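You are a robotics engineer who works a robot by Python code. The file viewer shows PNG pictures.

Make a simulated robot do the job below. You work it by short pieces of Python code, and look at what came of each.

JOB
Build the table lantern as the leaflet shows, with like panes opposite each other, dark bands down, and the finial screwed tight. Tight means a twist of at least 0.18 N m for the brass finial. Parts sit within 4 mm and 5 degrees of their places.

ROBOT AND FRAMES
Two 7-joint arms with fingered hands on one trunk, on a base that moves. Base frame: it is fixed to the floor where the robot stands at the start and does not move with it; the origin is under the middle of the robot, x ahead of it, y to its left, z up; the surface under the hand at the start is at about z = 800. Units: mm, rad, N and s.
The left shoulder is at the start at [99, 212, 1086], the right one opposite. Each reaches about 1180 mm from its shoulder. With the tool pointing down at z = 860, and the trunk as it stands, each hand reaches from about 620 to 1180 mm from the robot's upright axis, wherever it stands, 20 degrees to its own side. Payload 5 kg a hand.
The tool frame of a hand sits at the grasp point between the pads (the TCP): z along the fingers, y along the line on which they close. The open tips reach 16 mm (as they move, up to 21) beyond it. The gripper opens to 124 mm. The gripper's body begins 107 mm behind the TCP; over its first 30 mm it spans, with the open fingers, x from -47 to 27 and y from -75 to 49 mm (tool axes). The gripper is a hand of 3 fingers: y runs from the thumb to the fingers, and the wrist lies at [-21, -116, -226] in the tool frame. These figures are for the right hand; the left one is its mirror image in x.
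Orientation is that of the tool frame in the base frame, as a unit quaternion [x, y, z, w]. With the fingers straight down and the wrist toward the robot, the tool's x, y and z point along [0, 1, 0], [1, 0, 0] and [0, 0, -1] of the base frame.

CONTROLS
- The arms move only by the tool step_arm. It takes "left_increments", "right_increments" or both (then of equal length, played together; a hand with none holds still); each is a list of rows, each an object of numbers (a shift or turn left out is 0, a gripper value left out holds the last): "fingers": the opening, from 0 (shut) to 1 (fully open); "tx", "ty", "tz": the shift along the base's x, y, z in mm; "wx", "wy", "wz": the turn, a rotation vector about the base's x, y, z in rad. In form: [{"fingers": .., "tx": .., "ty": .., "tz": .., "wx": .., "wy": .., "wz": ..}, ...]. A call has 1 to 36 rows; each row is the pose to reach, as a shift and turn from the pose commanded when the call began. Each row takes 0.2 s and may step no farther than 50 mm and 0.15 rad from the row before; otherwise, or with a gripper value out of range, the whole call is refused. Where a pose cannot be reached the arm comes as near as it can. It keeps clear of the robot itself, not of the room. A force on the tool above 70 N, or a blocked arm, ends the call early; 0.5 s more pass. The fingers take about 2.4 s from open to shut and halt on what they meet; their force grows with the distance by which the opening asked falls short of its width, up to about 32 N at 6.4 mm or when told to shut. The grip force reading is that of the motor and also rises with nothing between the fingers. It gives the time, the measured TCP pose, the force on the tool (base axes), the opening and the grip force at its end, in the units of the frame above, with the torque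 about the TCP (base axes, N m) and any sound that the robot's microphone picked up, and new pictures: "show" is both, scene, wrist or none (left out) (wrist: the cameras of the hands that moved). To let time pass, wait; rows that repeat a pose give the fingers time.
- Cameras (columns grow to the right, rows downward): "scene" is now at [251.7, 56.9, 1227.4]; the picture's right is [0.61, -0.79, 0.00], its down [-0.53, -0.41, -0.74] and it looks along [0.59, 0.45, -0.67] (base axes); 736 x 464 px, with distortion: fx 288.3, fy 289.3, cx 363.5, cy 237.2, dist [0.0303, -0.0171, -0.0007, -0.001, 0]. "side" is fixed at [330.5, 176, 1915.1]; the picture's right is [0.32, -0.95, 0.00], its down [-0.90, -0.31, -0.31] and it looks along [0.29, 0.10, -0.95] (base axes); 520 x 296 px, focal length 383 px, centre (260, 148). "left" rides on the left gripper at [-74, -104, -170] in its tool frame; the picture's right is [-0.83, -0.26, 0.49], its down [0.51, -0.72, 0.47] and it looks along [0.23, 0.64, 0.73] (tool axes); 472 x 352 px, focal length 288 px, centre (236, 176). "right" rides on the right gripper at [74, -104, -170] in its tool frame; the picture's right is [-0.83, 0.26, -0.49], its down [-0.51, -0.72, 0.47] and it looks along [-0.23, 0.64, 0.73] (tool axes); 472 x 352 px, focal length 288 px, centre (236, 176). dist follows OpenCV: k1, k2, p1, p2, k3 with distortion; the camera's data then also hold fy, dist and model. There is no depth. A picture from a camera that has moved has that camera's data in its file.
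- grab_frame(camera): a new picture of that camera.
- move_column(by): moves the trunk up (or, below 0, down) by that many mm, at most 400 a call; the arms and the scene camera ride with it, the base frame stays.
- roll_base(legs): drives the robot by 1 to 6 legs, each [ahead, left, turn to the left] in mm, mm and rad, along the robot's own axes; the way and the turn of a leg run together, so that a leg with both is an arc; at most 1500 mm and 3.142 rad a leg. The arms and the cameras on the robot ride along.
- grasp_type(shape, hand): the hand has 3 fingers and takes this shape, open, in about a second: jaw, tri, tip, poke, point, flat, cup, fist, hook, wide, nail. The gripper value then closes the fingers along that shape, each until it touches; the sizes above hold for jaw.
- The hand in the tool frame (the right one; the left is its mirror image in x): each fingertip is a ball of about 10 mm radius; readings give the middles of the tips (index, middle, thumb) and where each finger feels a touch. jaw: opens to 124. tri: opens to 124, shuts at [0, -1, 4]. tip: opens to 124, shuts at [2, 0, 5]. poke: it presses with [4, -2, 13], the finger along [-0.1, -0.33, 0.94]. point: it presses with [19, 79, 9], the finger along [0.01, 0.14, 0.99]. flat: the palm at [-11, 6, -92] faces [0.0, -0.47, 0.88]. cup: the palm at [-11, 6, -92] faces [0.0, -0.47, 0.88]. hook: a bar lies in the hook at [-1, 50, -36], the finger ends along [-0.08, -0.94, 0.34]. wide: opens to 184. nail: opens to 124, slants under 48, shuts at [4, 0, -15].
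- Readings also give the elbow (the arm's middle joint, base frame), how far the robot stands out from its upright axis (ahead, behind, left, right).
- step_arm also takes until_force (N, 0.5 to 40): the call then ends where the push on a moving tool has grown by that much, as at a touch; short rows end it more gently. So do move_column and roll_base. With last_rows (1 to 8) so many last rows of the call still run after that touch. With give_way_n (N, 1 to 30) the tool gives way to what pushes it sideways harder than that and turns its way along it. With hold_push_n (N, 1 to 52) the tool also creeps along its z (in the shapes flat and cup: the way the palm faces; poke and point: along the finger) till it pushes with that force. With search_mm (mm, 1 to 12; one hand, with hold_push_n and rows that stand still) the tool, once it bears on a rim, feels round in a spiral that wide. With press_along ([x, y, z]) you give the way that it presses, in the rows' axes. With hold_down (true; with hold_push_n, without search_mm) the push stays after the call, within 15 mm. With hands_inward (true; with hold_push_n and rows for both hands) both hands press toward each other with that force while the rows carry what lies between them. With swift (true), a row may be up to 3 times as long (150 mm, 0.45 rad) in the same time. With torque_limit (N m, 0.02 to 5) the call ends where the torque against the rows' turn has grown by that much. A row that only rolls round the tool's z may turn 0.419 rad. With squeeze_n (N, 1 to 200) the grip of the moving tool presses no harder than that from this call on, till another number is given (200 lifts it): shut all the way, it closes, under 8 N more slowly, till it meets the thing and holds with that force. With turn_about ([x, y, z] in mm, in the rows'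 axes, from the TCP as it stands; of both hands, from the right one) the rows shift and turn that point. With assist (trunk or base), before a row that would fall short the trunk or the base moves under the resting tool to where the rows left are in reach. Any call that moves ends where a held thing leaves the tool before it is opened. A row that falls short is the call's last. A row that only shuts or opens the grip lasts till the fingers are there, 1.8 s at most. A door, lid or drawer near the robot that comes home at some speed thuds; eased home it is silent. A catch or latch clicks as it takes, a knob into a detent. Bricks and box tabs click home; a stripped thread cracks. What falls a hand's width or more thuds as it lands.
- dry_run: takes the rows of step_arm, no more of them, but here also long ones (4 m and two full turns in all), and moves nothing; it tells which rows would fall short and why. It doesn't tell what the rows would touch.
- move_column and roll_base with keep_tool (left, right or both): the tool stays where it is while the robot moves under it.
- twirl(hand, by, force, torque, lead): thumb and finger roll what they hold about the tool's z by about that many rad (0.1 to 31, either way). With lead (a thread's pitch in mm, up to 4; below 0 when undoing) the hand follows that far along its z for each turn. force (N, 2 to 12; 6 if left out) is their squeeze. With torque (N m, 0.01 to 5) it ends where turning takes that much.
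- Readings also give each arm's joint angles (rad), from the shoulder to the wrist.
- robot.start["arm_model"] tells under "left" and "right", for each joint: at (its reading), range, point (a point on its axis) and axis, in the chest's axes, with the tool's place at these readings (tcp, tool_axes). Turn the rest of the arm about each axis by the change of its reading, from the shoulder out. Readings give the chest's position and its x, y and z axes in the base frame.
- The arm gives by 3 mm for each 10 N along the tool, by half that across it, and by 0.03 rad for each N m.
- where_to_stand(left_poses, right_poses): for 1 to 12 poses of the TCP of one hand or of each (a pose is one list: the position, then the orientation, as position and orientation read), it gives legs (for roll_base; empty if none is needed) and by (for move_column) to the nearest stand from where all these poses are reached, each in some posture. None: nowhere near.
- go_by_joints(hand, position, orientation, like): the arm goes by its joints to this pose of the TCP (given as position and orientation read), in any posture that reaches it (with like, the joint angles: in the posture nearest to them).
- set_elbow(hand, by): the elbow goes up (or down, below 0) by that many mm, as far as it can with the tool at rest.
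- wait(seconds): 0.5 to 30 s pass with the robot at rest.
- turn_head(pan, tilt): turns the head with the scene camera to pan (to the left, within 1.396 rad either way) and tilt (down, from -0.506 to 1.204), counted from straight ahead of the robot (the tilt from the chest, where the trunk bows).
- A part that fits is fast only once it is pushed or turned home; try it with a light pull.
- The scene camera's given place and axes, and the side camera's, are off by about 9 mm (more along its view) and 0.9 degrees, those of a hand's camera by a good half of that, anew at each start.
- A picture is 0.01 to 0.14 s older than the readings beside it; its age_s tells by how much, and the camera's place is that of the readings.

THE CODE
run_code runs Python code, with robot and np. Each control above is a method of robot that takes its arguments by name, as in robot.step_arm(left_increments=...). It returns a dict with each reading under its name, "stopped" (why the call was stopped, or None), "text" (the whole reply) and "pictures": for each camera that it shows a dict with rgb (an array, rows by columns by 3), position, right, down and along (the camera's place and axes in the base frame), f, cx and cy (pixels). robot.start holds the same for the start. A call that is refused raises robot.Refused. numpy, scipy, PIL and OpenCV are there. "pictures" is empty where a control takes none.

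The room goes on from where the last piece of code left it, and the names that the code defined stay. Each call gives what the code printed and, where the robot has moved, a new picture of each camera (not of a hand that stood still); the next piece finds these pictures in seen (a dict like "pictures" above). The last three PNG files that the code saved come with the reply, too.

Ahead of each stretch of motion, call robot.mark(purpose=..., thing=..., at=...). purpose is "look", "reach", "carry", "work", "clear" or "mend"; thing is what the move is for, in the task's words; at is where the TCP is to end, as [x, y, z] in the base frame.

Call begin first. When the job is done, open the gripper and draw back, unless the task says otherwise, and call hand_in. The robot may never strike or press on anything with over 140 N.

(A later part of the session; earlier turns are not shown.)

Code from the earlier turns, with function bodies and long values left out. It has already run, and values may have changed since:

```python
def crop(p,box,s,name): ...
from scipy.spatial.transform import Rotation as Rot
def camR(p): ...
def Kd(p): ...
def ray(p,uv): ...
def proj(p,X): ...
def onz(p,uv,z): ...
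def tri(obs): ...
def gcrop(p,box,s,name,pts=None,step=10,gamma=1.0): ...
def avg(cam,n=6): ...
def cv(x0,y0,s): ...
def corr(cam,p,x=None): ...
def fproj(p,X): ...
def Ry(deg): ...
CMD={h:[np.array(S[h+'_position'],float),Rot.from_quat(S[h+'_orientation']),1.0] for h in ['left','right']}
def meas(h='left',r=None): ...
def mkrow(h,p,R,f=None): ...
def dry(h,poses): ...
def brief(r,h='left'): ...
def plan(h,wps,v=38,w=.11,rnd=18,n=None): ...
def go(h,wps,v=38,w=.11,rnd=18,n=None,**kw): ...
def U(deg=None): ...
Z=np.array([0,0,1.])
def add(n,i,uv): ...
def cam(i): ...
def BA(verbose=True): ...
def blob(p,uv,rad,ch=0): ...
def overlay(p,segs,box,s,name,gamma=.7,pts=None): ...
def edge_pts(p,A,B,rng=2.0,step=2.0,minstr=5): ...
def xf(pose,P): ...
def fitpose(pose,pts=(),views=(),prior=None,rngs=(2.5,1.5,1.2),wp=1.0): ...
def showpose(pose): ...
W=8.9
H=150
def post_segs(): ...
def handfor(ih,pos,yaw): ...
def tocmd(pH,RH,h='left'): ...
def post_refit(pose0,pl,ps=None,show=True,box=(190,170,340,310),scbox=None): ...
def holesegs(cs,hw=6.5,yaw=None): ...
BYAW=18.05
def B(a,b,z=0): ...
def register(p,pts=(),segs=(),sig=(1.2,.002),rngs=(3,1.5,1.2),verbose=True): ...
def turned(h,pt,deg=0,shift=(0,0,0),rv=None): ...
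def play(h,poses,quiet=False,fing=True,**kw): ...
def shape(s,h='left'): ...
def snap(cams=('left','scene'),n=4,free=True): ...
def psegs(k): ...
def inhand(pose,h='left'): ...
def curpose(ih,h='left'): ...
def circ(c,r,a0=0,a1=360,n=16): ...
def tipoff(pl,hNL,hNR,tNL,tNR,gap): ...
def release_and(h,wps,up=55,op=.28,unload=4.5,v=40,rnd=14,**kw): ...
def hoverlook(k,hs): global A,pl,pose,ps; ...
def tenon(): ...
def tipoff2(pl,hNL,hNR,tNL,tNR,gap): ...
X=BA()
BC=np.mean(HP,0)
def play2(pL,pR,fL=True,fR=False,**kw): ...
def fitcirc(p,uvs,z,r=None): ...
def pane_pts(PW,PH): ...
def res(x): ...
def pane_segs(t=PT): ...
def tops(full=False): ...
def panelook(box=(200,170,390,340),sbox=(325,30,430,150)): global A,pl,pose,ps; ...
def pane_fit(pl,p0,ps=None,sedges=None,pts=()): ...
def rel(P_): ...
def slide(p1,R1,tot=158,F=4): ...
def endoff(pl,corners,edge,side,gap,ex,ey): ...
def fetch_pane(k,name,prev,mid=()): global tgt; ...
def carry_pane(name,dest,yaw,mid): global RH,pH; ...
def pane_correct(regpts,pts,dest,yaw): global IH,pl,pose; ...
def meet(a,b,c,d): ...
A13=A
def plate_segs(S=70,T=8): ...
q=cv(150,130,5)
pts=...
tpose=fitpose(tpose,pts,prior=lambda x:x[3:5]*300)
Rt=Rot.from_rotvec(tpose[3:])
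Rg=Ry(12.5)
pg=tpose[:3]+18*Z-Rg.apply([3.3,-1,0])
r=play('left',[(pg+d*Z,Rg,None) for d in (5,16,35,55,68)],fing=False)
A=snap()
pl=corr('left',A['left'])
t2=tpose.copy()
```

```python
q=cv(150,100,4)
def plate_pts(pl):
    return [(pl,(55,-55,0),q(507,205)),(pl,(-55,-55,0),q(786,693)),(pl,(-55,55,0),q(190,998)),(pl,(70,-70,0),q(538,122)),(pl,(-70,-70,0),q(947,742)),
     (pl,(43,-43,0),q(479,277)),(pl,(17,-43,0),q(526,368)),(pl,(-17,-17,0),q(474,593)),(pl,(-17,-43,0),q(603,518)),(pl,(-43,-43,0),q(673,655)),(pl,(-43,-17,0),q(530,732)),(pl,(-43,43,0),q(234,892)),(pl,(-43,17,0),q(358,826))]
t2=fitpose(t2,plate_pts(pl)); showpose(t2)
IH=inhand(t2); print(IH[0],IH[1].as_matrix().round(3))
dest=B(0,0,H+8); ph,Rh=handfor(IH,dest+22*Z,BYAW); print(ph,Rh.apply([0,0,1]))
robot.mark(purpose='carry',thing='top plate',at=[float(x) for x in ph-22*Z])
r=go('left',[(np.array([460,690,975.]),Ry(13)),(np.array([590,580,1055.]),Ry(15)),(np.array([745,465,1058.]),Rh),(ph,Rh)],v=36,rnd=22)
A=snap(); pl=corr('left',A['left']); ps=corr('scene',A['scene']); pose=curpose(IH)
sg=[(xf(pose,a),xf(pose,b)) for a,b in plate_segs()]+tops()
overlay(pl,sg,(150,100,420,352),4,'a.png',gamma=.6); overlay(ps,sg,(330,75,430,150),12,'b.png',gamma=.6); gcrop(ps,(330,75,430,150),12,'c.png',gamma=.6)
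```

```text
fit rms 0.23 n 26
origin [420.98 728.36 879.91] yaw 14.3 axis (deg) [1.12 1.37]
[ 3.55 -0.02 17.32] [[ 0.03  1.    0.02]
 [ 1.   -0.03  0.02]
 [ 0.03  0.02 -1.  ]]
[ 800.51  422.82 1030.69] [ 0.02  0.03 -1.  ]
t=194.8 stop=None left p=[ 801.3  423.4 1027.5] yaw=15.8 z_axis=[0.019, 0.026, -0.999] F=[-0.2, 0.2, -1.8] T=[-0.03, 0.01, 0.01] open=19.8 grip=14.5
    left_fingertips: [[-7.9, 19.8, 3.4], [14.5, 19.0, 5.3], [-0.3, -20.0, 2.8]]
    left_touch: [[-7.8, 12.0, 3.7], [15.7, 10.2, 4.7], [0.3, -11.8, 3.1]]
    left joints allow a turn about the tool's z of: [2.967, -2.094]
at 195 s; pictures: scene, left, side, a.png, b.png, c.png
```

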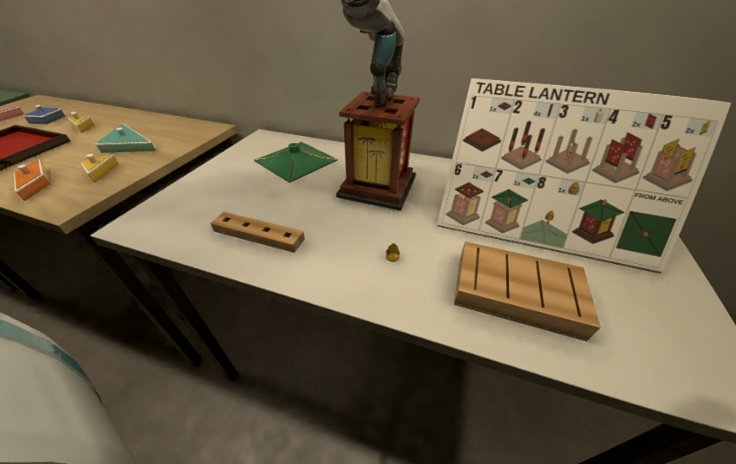

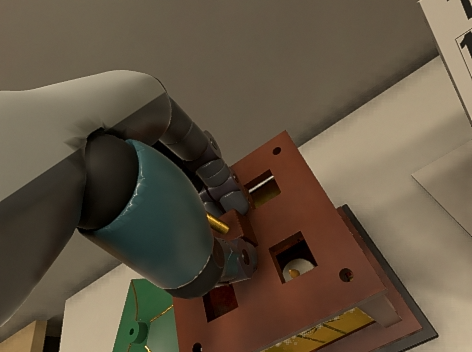

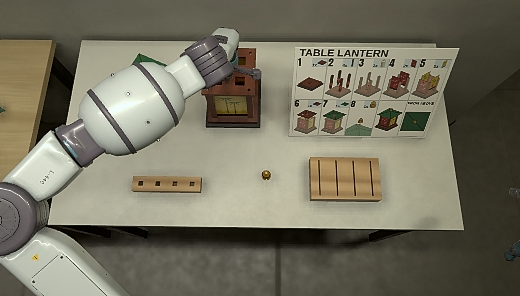

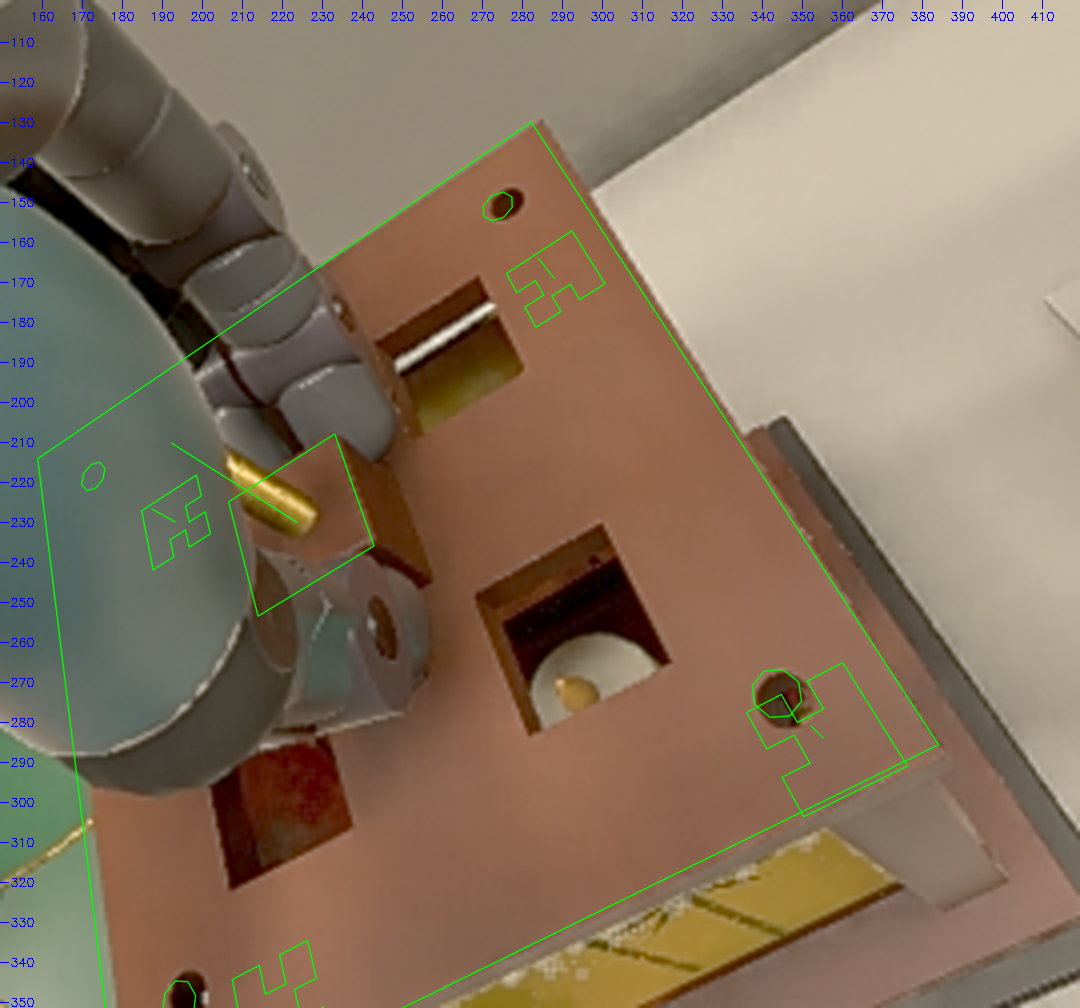

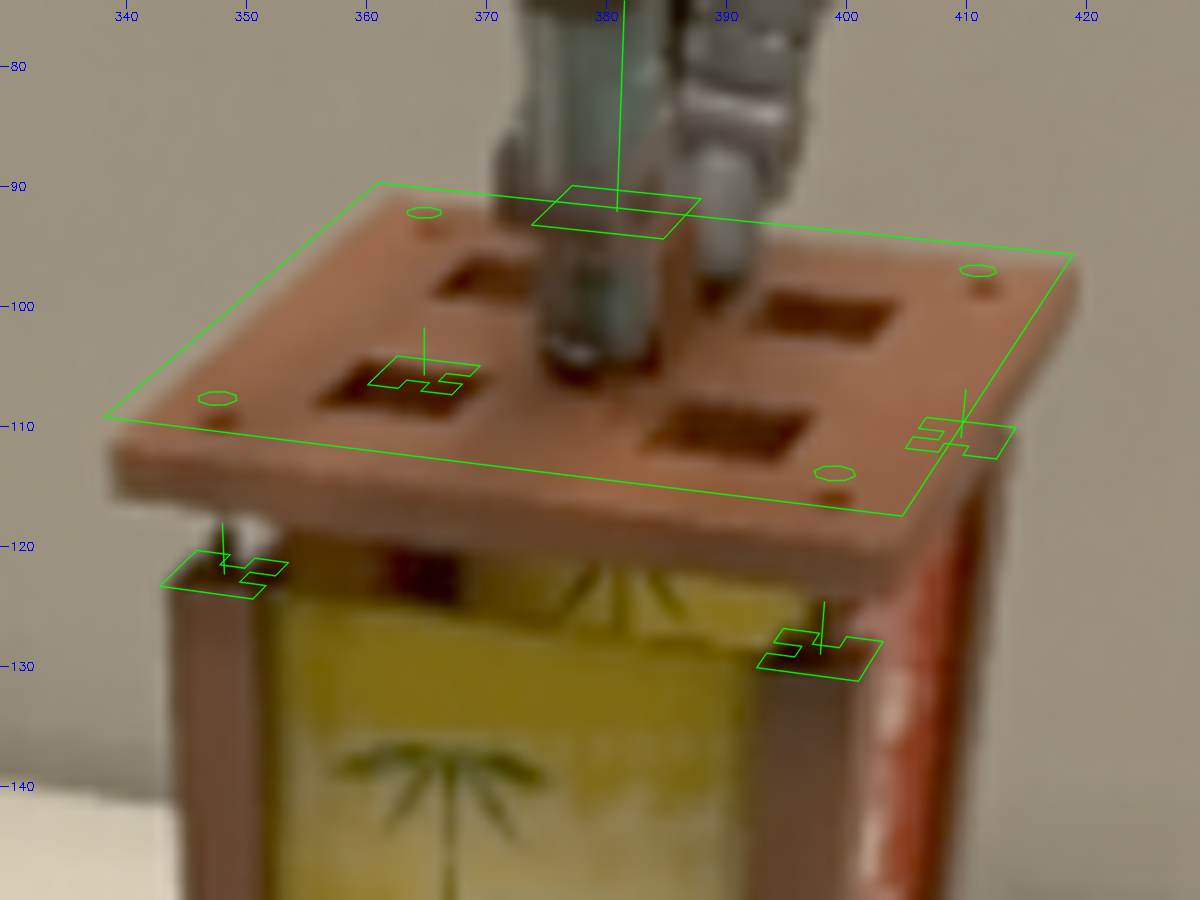

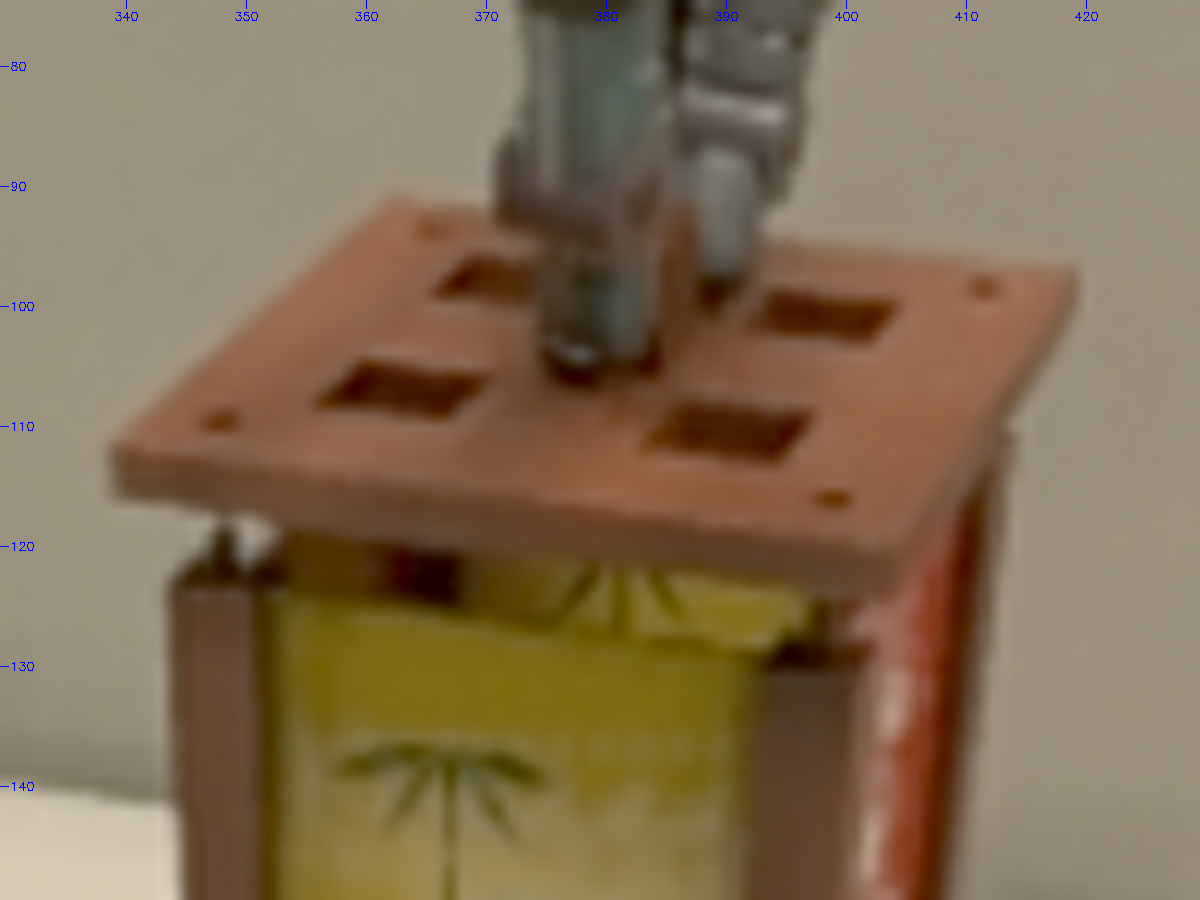

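```python
gcrop(A['left'],(320,190,450,352),8,'a.png',gamma=.6)
gcrop(A['left'],(330,260,362,290),28,'b.png',gamma=.45)
print(rel(X['cFR']),rel(X['cNR']),rel(X['cNL']),rel(X['cFL']))
```

```text
[  74.38  -75.33 -150.06] [ -75.46  -75.39 -150.29] [ -76.1    75.02 -150.08] [  74.27   75.34 -150.13]
at 195 s; pictures: a.png, b.png
```

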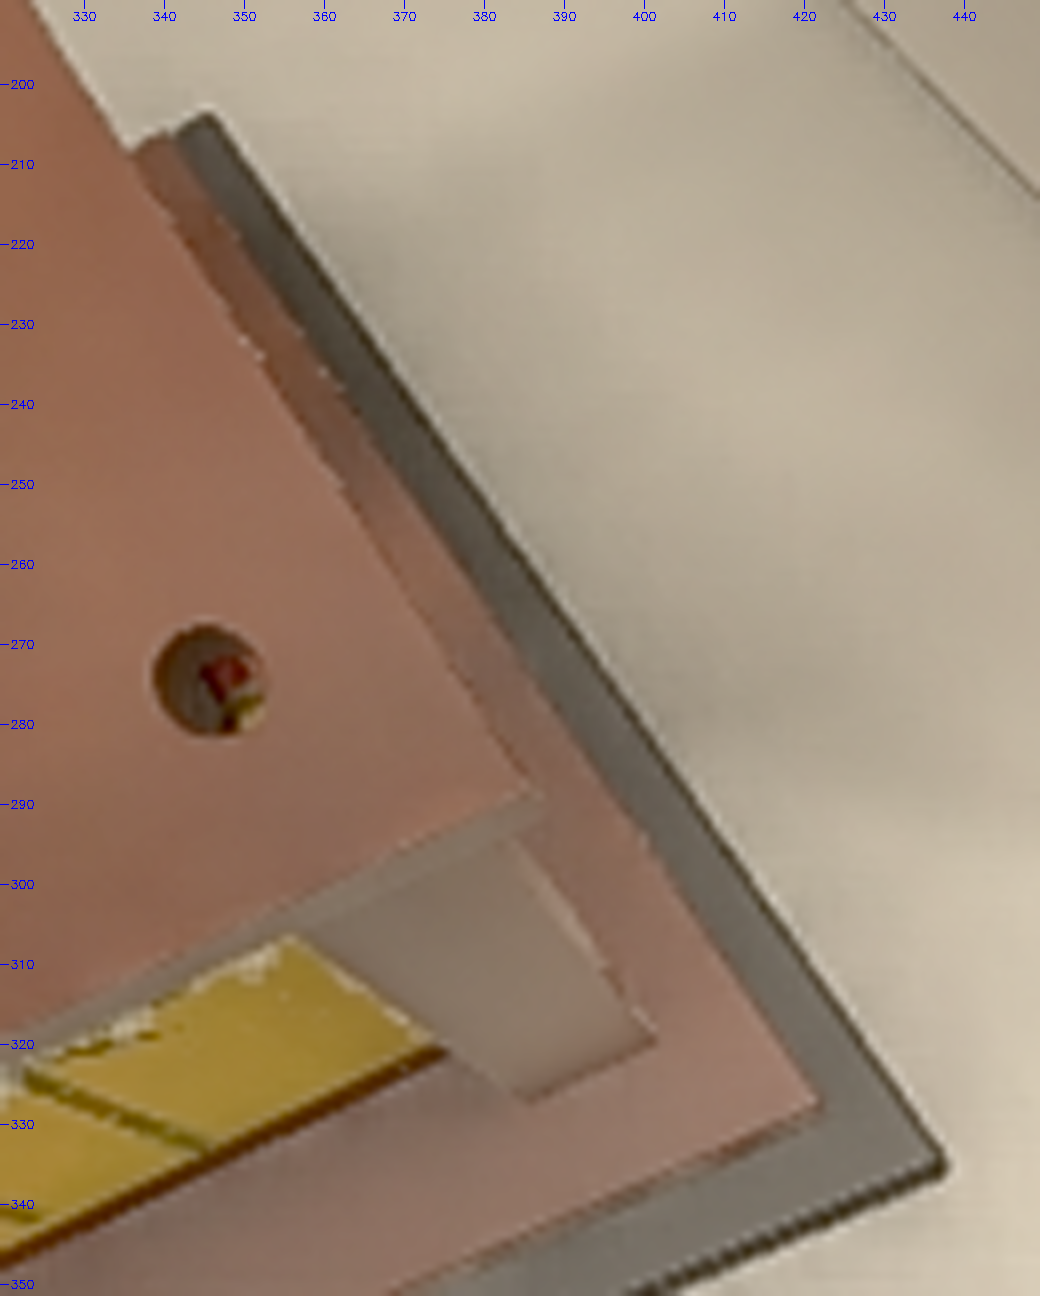

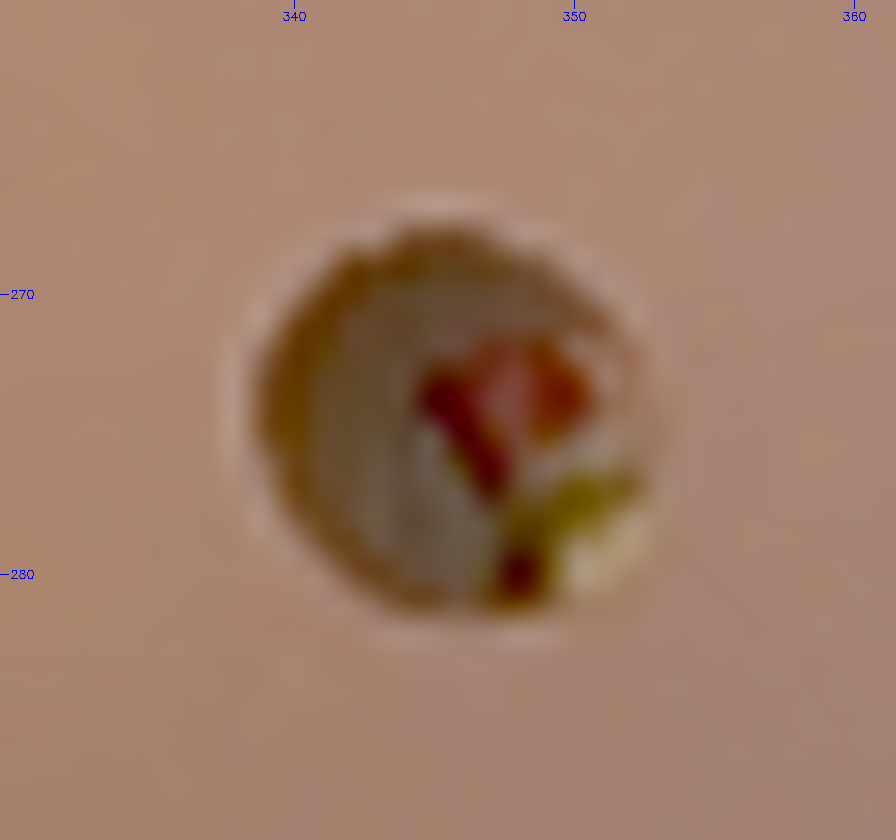

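```python
qa=cv(320,190,8); q=cv(150,100,4); qs=cv(330,75,12)
reg=[(X['cNR'],qa(820,1103)),(X['cFR'],qa(168,131)),(B(-55-W,-55-W,0),qa(657,1041)),(B(-55-W,-55+W,0),qa(530,1104))]
pl=register(corr('left',A['left']),reg,segs=[(X['cNR'],X['cNR']*.5+X['cNL']*.5),(B(-55-W,-55+W,10),B(-55-W,-55+W,75))],sig=(1.5,.002))
pp=[(pl,(55,-55,0),q(507,205)),(pl,(-55,-55,0),qa(210,681)),(pl,(-55,55,0),q(188,995)),(pl,(70,-70,0),q(540,120)),(pl,(-70,-70,0),qa(530,787)),
     (pl,(43,-43,0),q(479,277)),(pl,(17,-43,0),q(524,368)),(pl,(-17,-17,0),q(474,595)),(pl,(-17,-43,0),q(603,522)),(pl,(-43,-43,0),q(671,660)),(pl,(-43,-17,0),q(530,736)),(pl,(-43,43,0),q(231,890)),(pl,(-43,17,0),q(354,826))]
po1=fitpose(pose,pp); showpose(po1); print(rel(po1[:3]))
ps2=register(ps,[(B(-55-W,55+W,H),qs(168,585)),(B(-55-W,-55-W,H),qs(855,672)),(B(55+W,-55-W,H),qs(1014,432))],sig=(1,.002))
sp=[(ps2,(-55,55,0),qs(217,421)),(ps2,(-55,-55,0),qs(833,498)),(ps2,(55,-55,0),qs(984,288)),(ps2,(55,55,0),qs(432,230)),(ps2,(-70,70,0),qs(108,445)),(ps2,(70,-70,0),qs(1080,268))]
po2=fitpose(pose,pp+sp); showpose(po2); print(rel(po2[:3]))
for po in (po1,po2): print([ (rel(xf(po,(a,b,-8)))-[a,b,0]).round(1) for a,b in [(-55,-55),(-55,55),(55,55),(55,-55)]])
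overlay(pl,[(xf(po2,a),xf(po2,b)) for a,b in plate_segs()]+tops(),(330,260,362,290),28,'b.png',gamma=.45)
```

```text
register [1.   0.93 1.43] [2.54 0.82 0.69] rms 0.23
fit rms 0.3 n 26
origin [ 800.21  426.18 1009.4 ] yaw 17.4 axis (deg) [-1.08 -0.98]
[ 0.24 -0.57 25.96]
register [-0.05  0.4  -0.36] [-0.16 -0.02  0.15] rms 0.45
fit rms 0.29 n 38
origin [ 800.06  425.99 1009.6 ] yaw 17.3 axis (deg) [-0.83 -0.28]
[ 0.04 -0.71 26.15]
[array([-0.1,  0.1, 16.1]), array([ 1. ,  0.1, 17.3]), array([ 1. , -1.1, 19.8]), array([-0.2, -1.1, 18.6])]
[array([-0.5, -0. , 17.3]), array([ 0.8, -0.1, 17.3]), array([ 0.8, -1.4, 19. ]), array([-0.5, -1.4, 19. ])]
at 195 s; pictures: b.png
```

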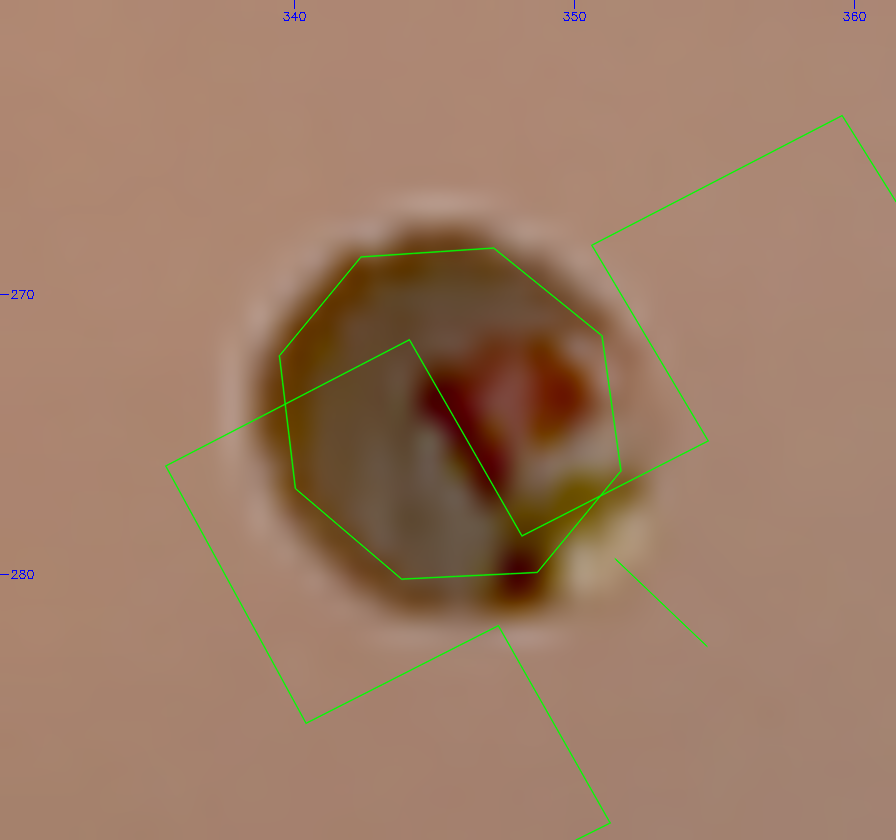

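```python
Rw=Rot.from_euler('z',BYAW,degrees=True)*Rot.from_rotvec(po2[3:]).inv()
p1,R1=turned('left',po2[:3],rv=Rw.as_rotvec(),shift=np.r_[(BC-po2[:3])[:2],0])
r=play('left',[(p1-d*Z,R1,None) for d in (2,5,8,11,14,16,18,20,22)],fing=False,until_force=4); print('sank',p1[2]-CMD['left'][0][2])
A=snap(free=False); pl=corr('left',A['left']); ps=corr('scene',A['scene'])
gcrop(pl,(150,100,450,352),4,'a.png',gamma=.6); 
seat=np.r_[B(0,0,H+8),0,0,np.radians(BYAW)]
overlay(ps,[(xf(seat,a),xf(seat,b)) for a,b in plate_segs()],(330,75,430,150),12,'b.png',gamma=.6)
```

```text
t=197.2 stop=stopped in row 9 (left hand): the force on the tool changed by as much as was asked; the commanded pose now lies on the row's line, as far along as the tool got left p=[ 799.8  424.  1010.7] yaw=16.8 z_axis=[0.005, 0.024, -1.0] F=[0.4, 0.3, 0.4] T=[-0.03, 0.01, -0.04] open=19.7 grip=14.2
    left_fingertips: [[-7.9, 19.8, 3.4], [14.5, 19.0, 5.3], [-0.3, -20.0, 2.8]]
    left_touch: [[-8.1, 11.7, 4.9], [14.9, 12.0, 5.0], [0.6, -12.0, 3.0]]
    left joints allow a turn about the tool's z of: [2.967, -2.094]
    stopped in row 9 (left hand): the force on the tool changed by as much as was asked; the commanded pose now lies on the row's line, as far along as the tool got
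sank 20.0
at 197 s; pictures: scene, left, side, a.png, b.png
```

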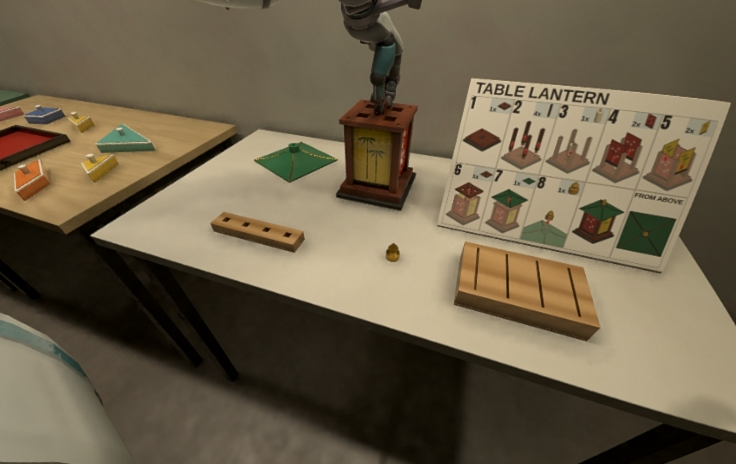

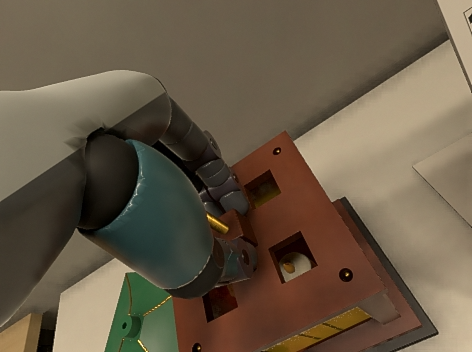

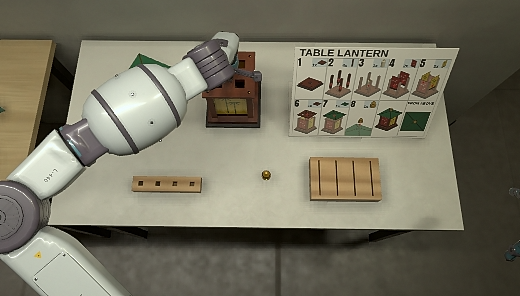

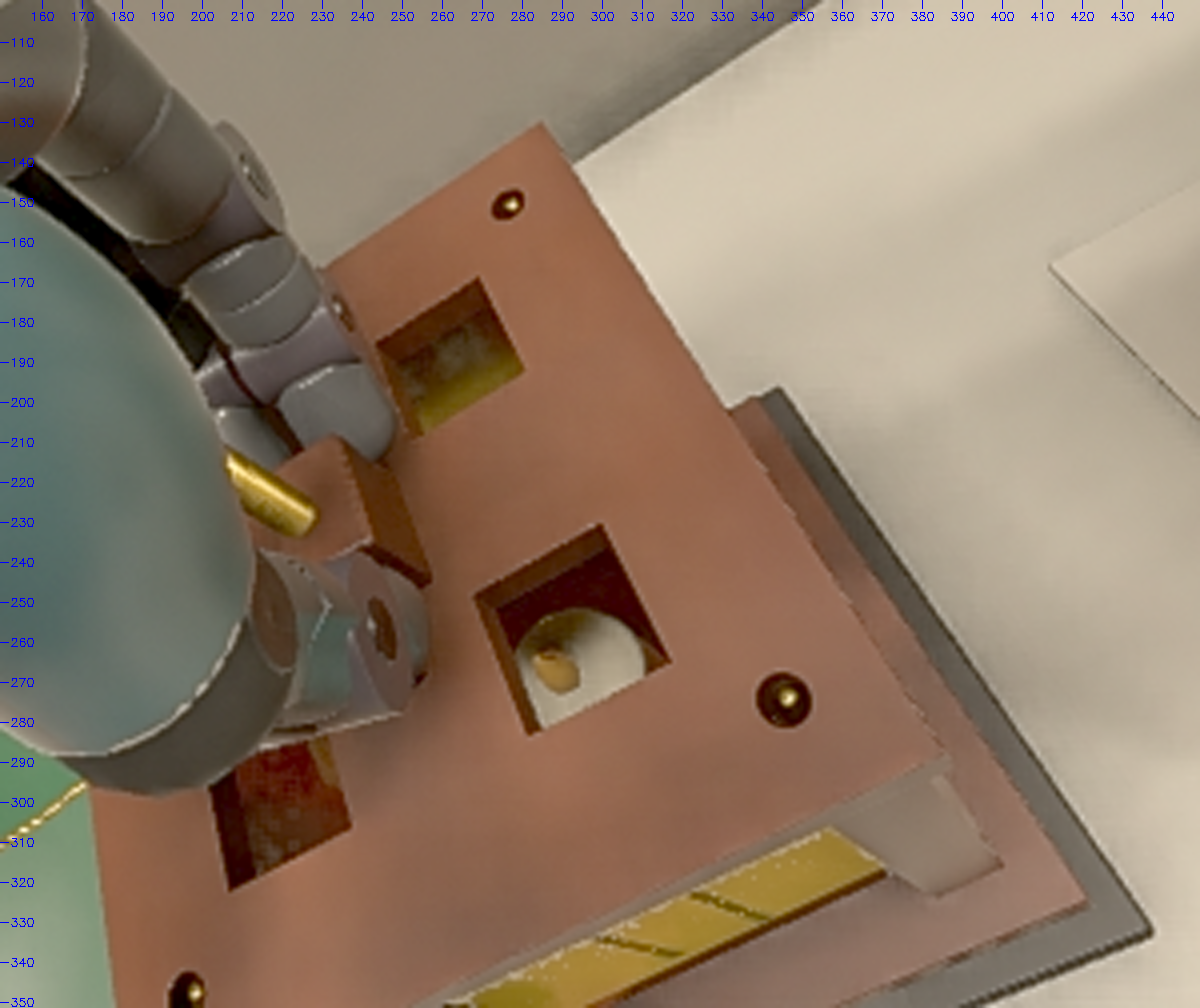

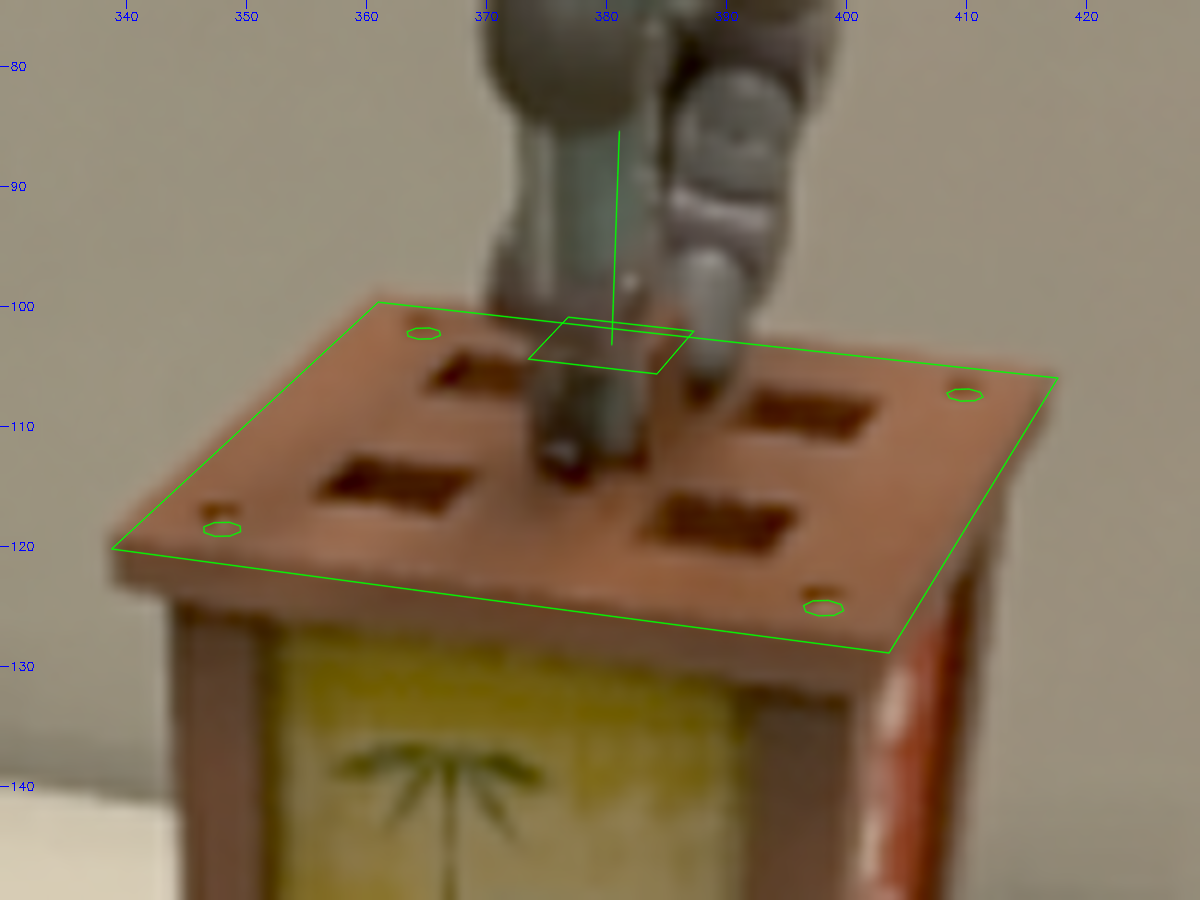

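```python
p13=corr('left',A13['left']); q=cv(150,130,5)
for P_,w in [((-17,-17),(752,700)),((43,-17),(627,410)),((43,43),(372,553)),((-43,43),(495,978))]:
    zs=np.arange(-14,-4,.1); e=[np.linalg.norm(proj(p13,xf(tpose,(P_[0],P_[1],z)))-q(*w)) for z in zs]; print(P_,zs[np.argmin(e)].round(1),min(e).round(2))
gcrop(A13['left'],(265,190,345,300),11,'a.png',gamma=.6)
qs=cv(330,75,12)
sp=[(ps,(-55,55,0),qs(219,511)),(ps,(-55,-55,0),qs(822,594)),(ps,(55,-55,0),qs(966,384)),(ps,(55,55,0),qs(421,319))]
for _,P_,w in sp:
    zs=np.arange(-5,8,.1); e=[np.linalg.norm(proj(ps2,xf(seat,(P_[0],P_[1],z)))-w) for z in zs]; print(P_,8+zs[np.argmin(e)].round(1),min(e).round(2))
gcrop(A['left'],(330,260,362,290),28,'b.png',gamma=.45)
```

```text
(-17, -17) -10.5 0.67
(43, -17) -9.2 0.17
(43, 43) -8.7 0.91
(-43, 43) -7.5 3.5
(-55, 55, 0) 10.8 0.26
(-55, -55, 0) 10.0 0.23
(55, -55, 0) 9.7 0.0
(55, 55, 0) 10.4 0.26
at 197 s; pictures: a.png, b.png
```

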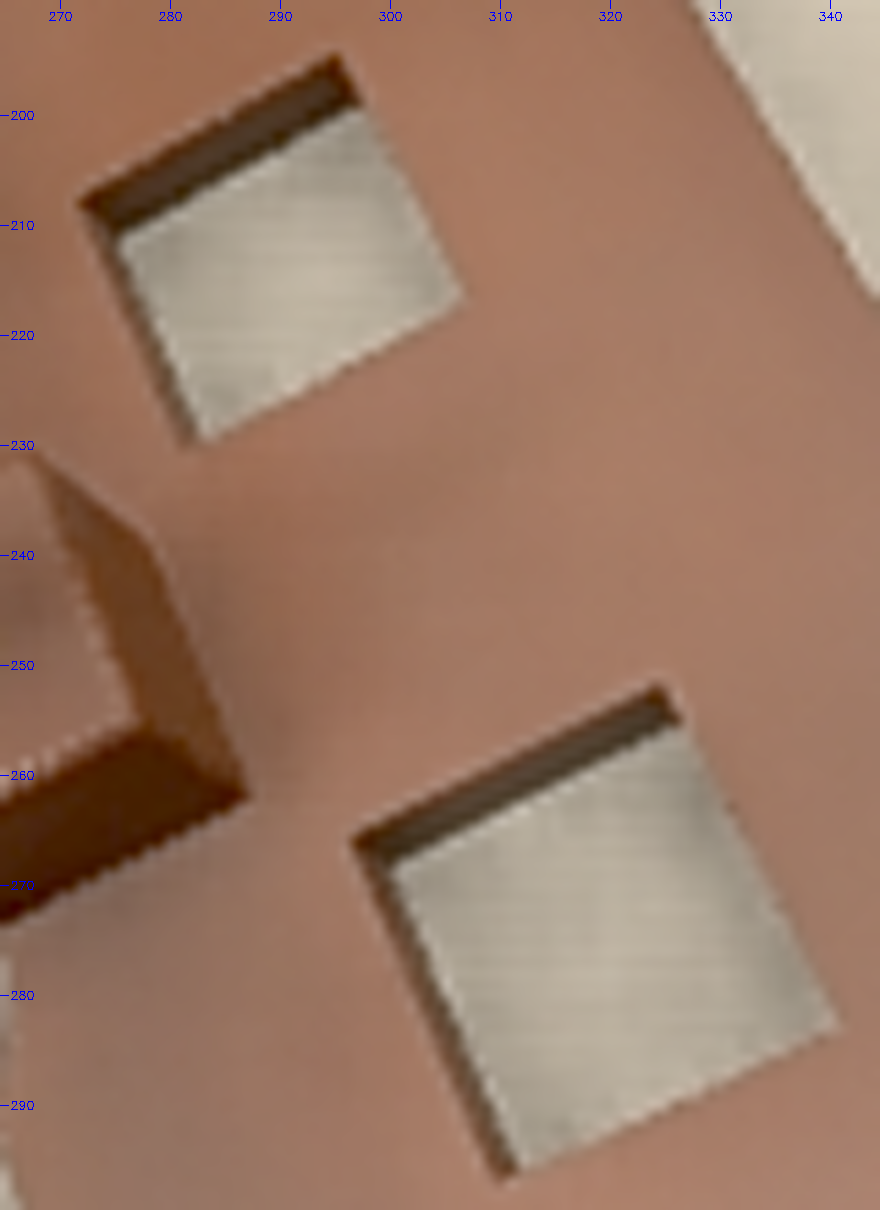

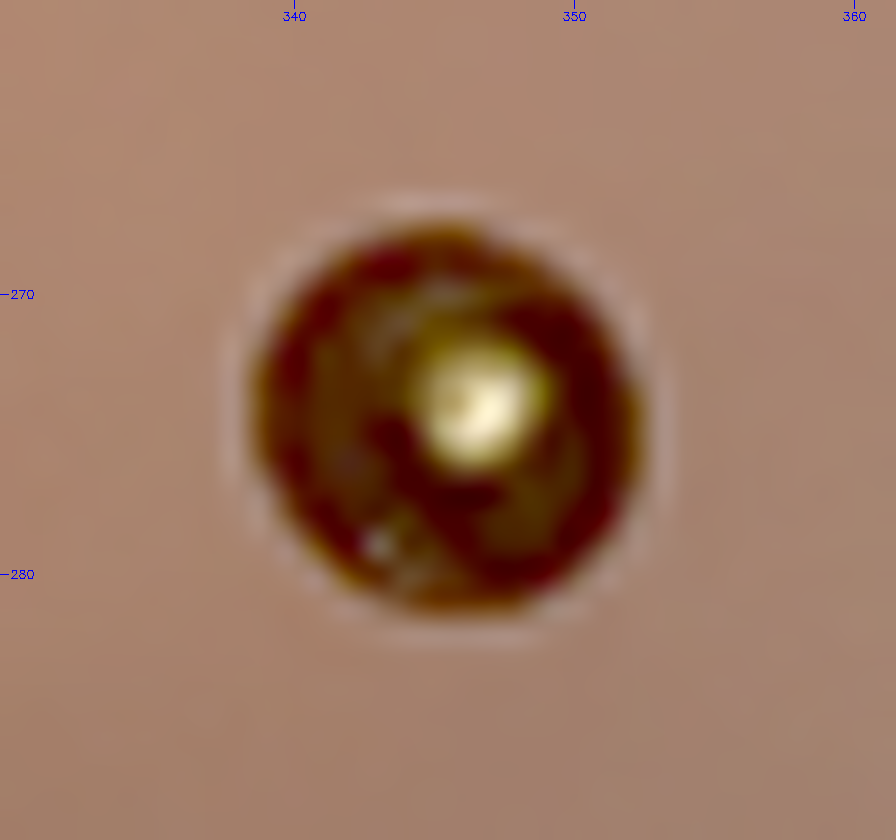

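```python
gcrop(A13['left'],(190,0,325,105),9,'a.png',gamma=.6)
gcrop(A['scene'],(245,130,345,190),12,'b.png',gamma=.6)
gcrop(A['left'],(95,265,185,352),11,'c.png',gamma=.6)
```

```text
at 197 s; pictures: a.png, b.png, c.png
```

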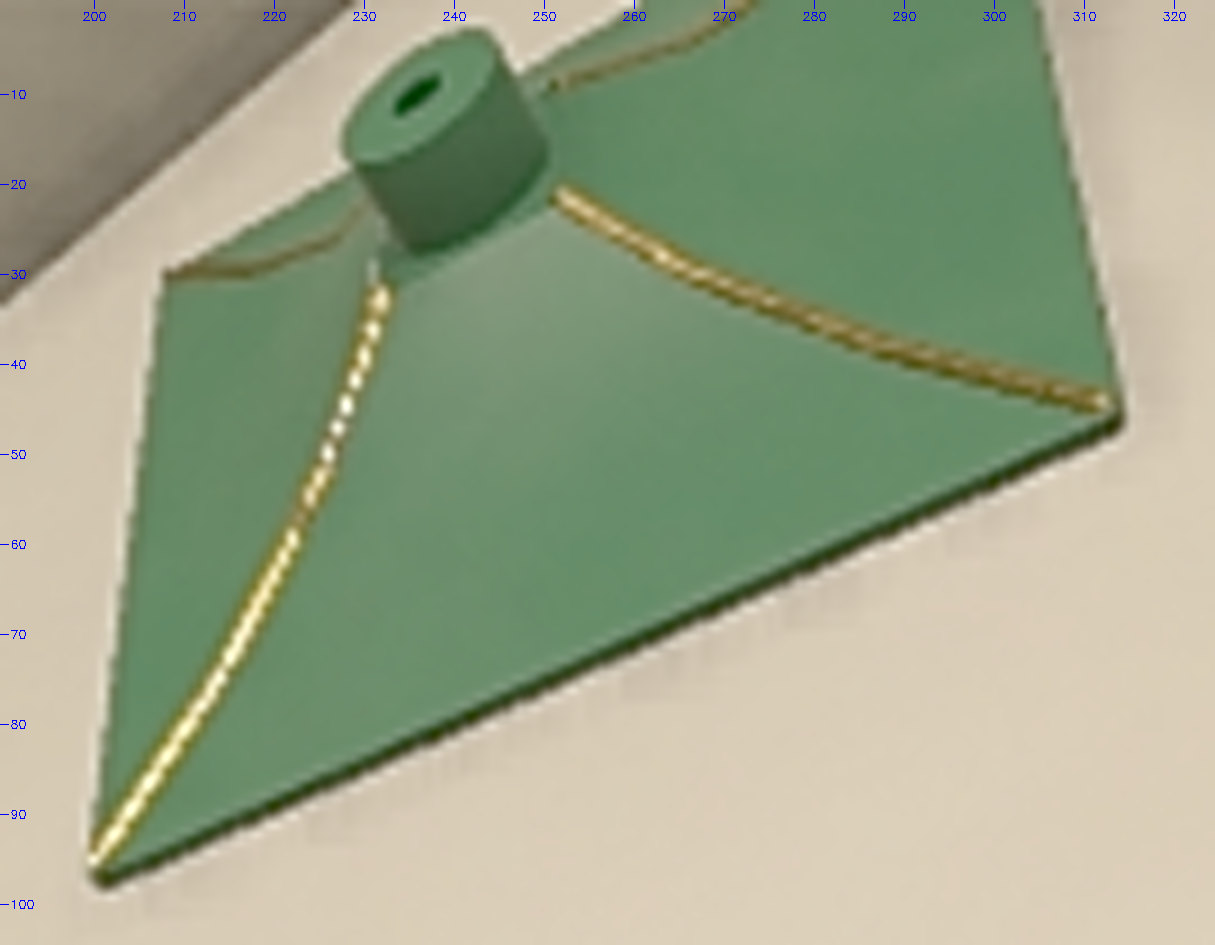

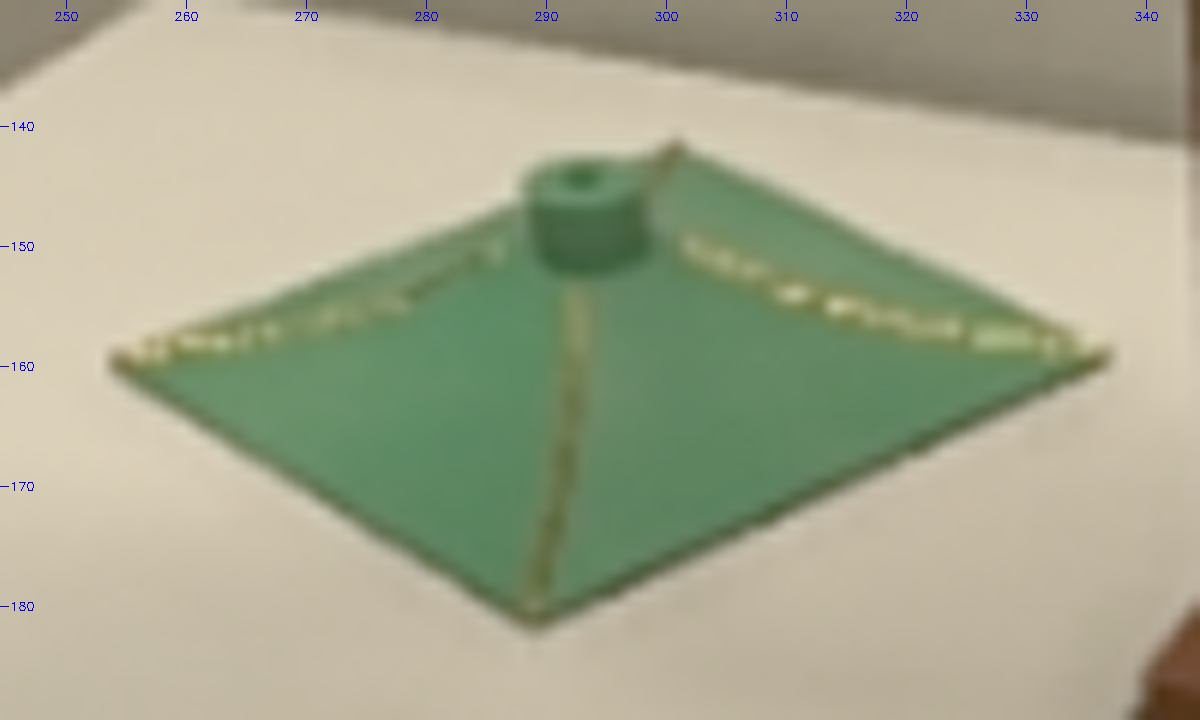

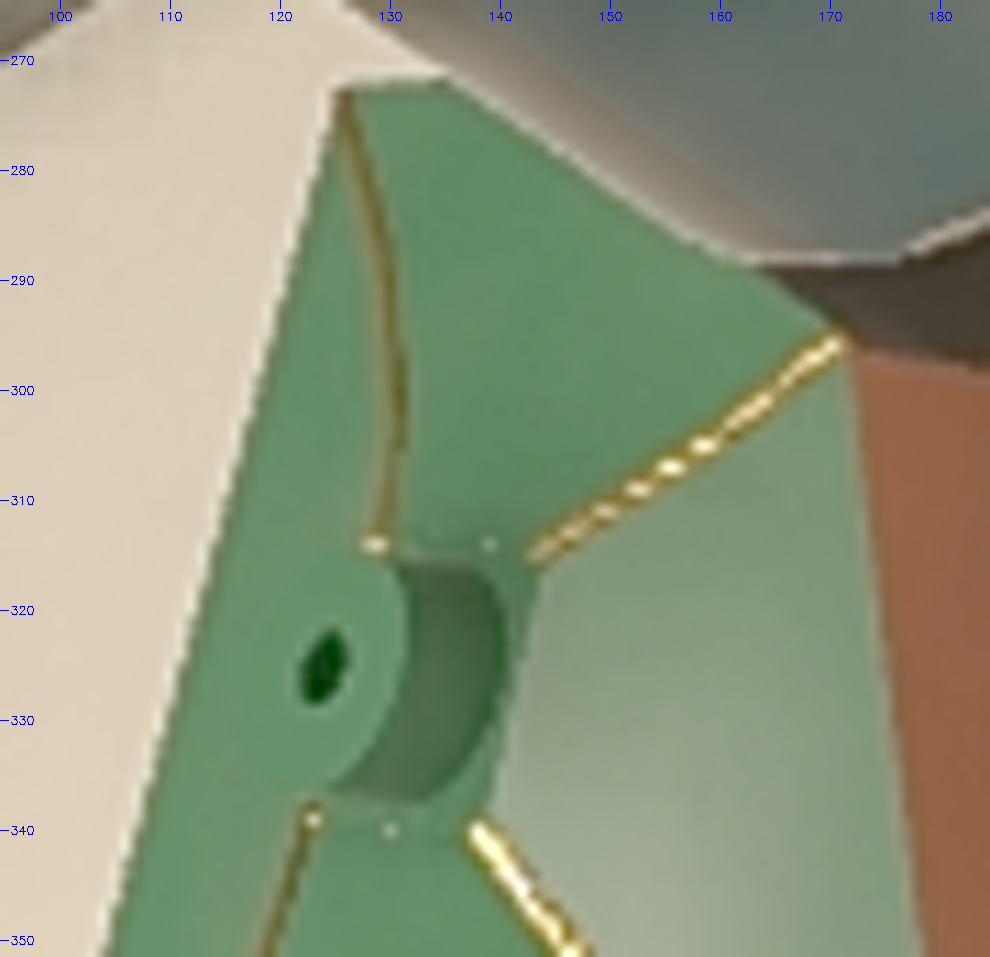

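```python
def ring(c,r,n=20):
    P_=[np.array(c)+r*np.array([np.cos(t),np.sin(t),0]) for t in np.linspace(0,2*np.pi,n+1)]; return list(zip(P_,P_[1:]))
def roof_segs(kr=15,kh=18,top=47.5,hr=5):
    c=[(-90,-90),(90,-90),(90,90),(-90,90)]; sg=[]
    for i in range(4):
        a,b=c[i],c[(i+1)%4]; sg+=[((a[0],a[1],0),(b[0],b[1],0))]
    return sg+ring((0,0,top),kr)+ring((0,0,top-kh),kr)+ring((0,0,top),hr,10)
rpose=np.r_[770.6,710.6,803.3,0,0,np.radians(-6.4)]
qa=cv(190,0,9); qc=cv(95,265,11); qb=cv(245,130,12)
print(tri([(p13,qa(417,95)),(pl,qc(324,667)),(ps,qb(582,177))]))
sg=[(xf(rpose,a),xf(rpose,b)) for a,b in roof_segs()]
overlay(p13,sg,(215,0,265,40),20,'a.png'); overlay(pl,sg,(108,305,150,347),20,'c.png')
```

```text
(array([770.58, 711.07, 850.54]), [array([-0.3, -0.3]), array([ 0.2, -0. ]), array([-0.1,  0.1])])
at 197 s; pictures: a.png, c.png
```

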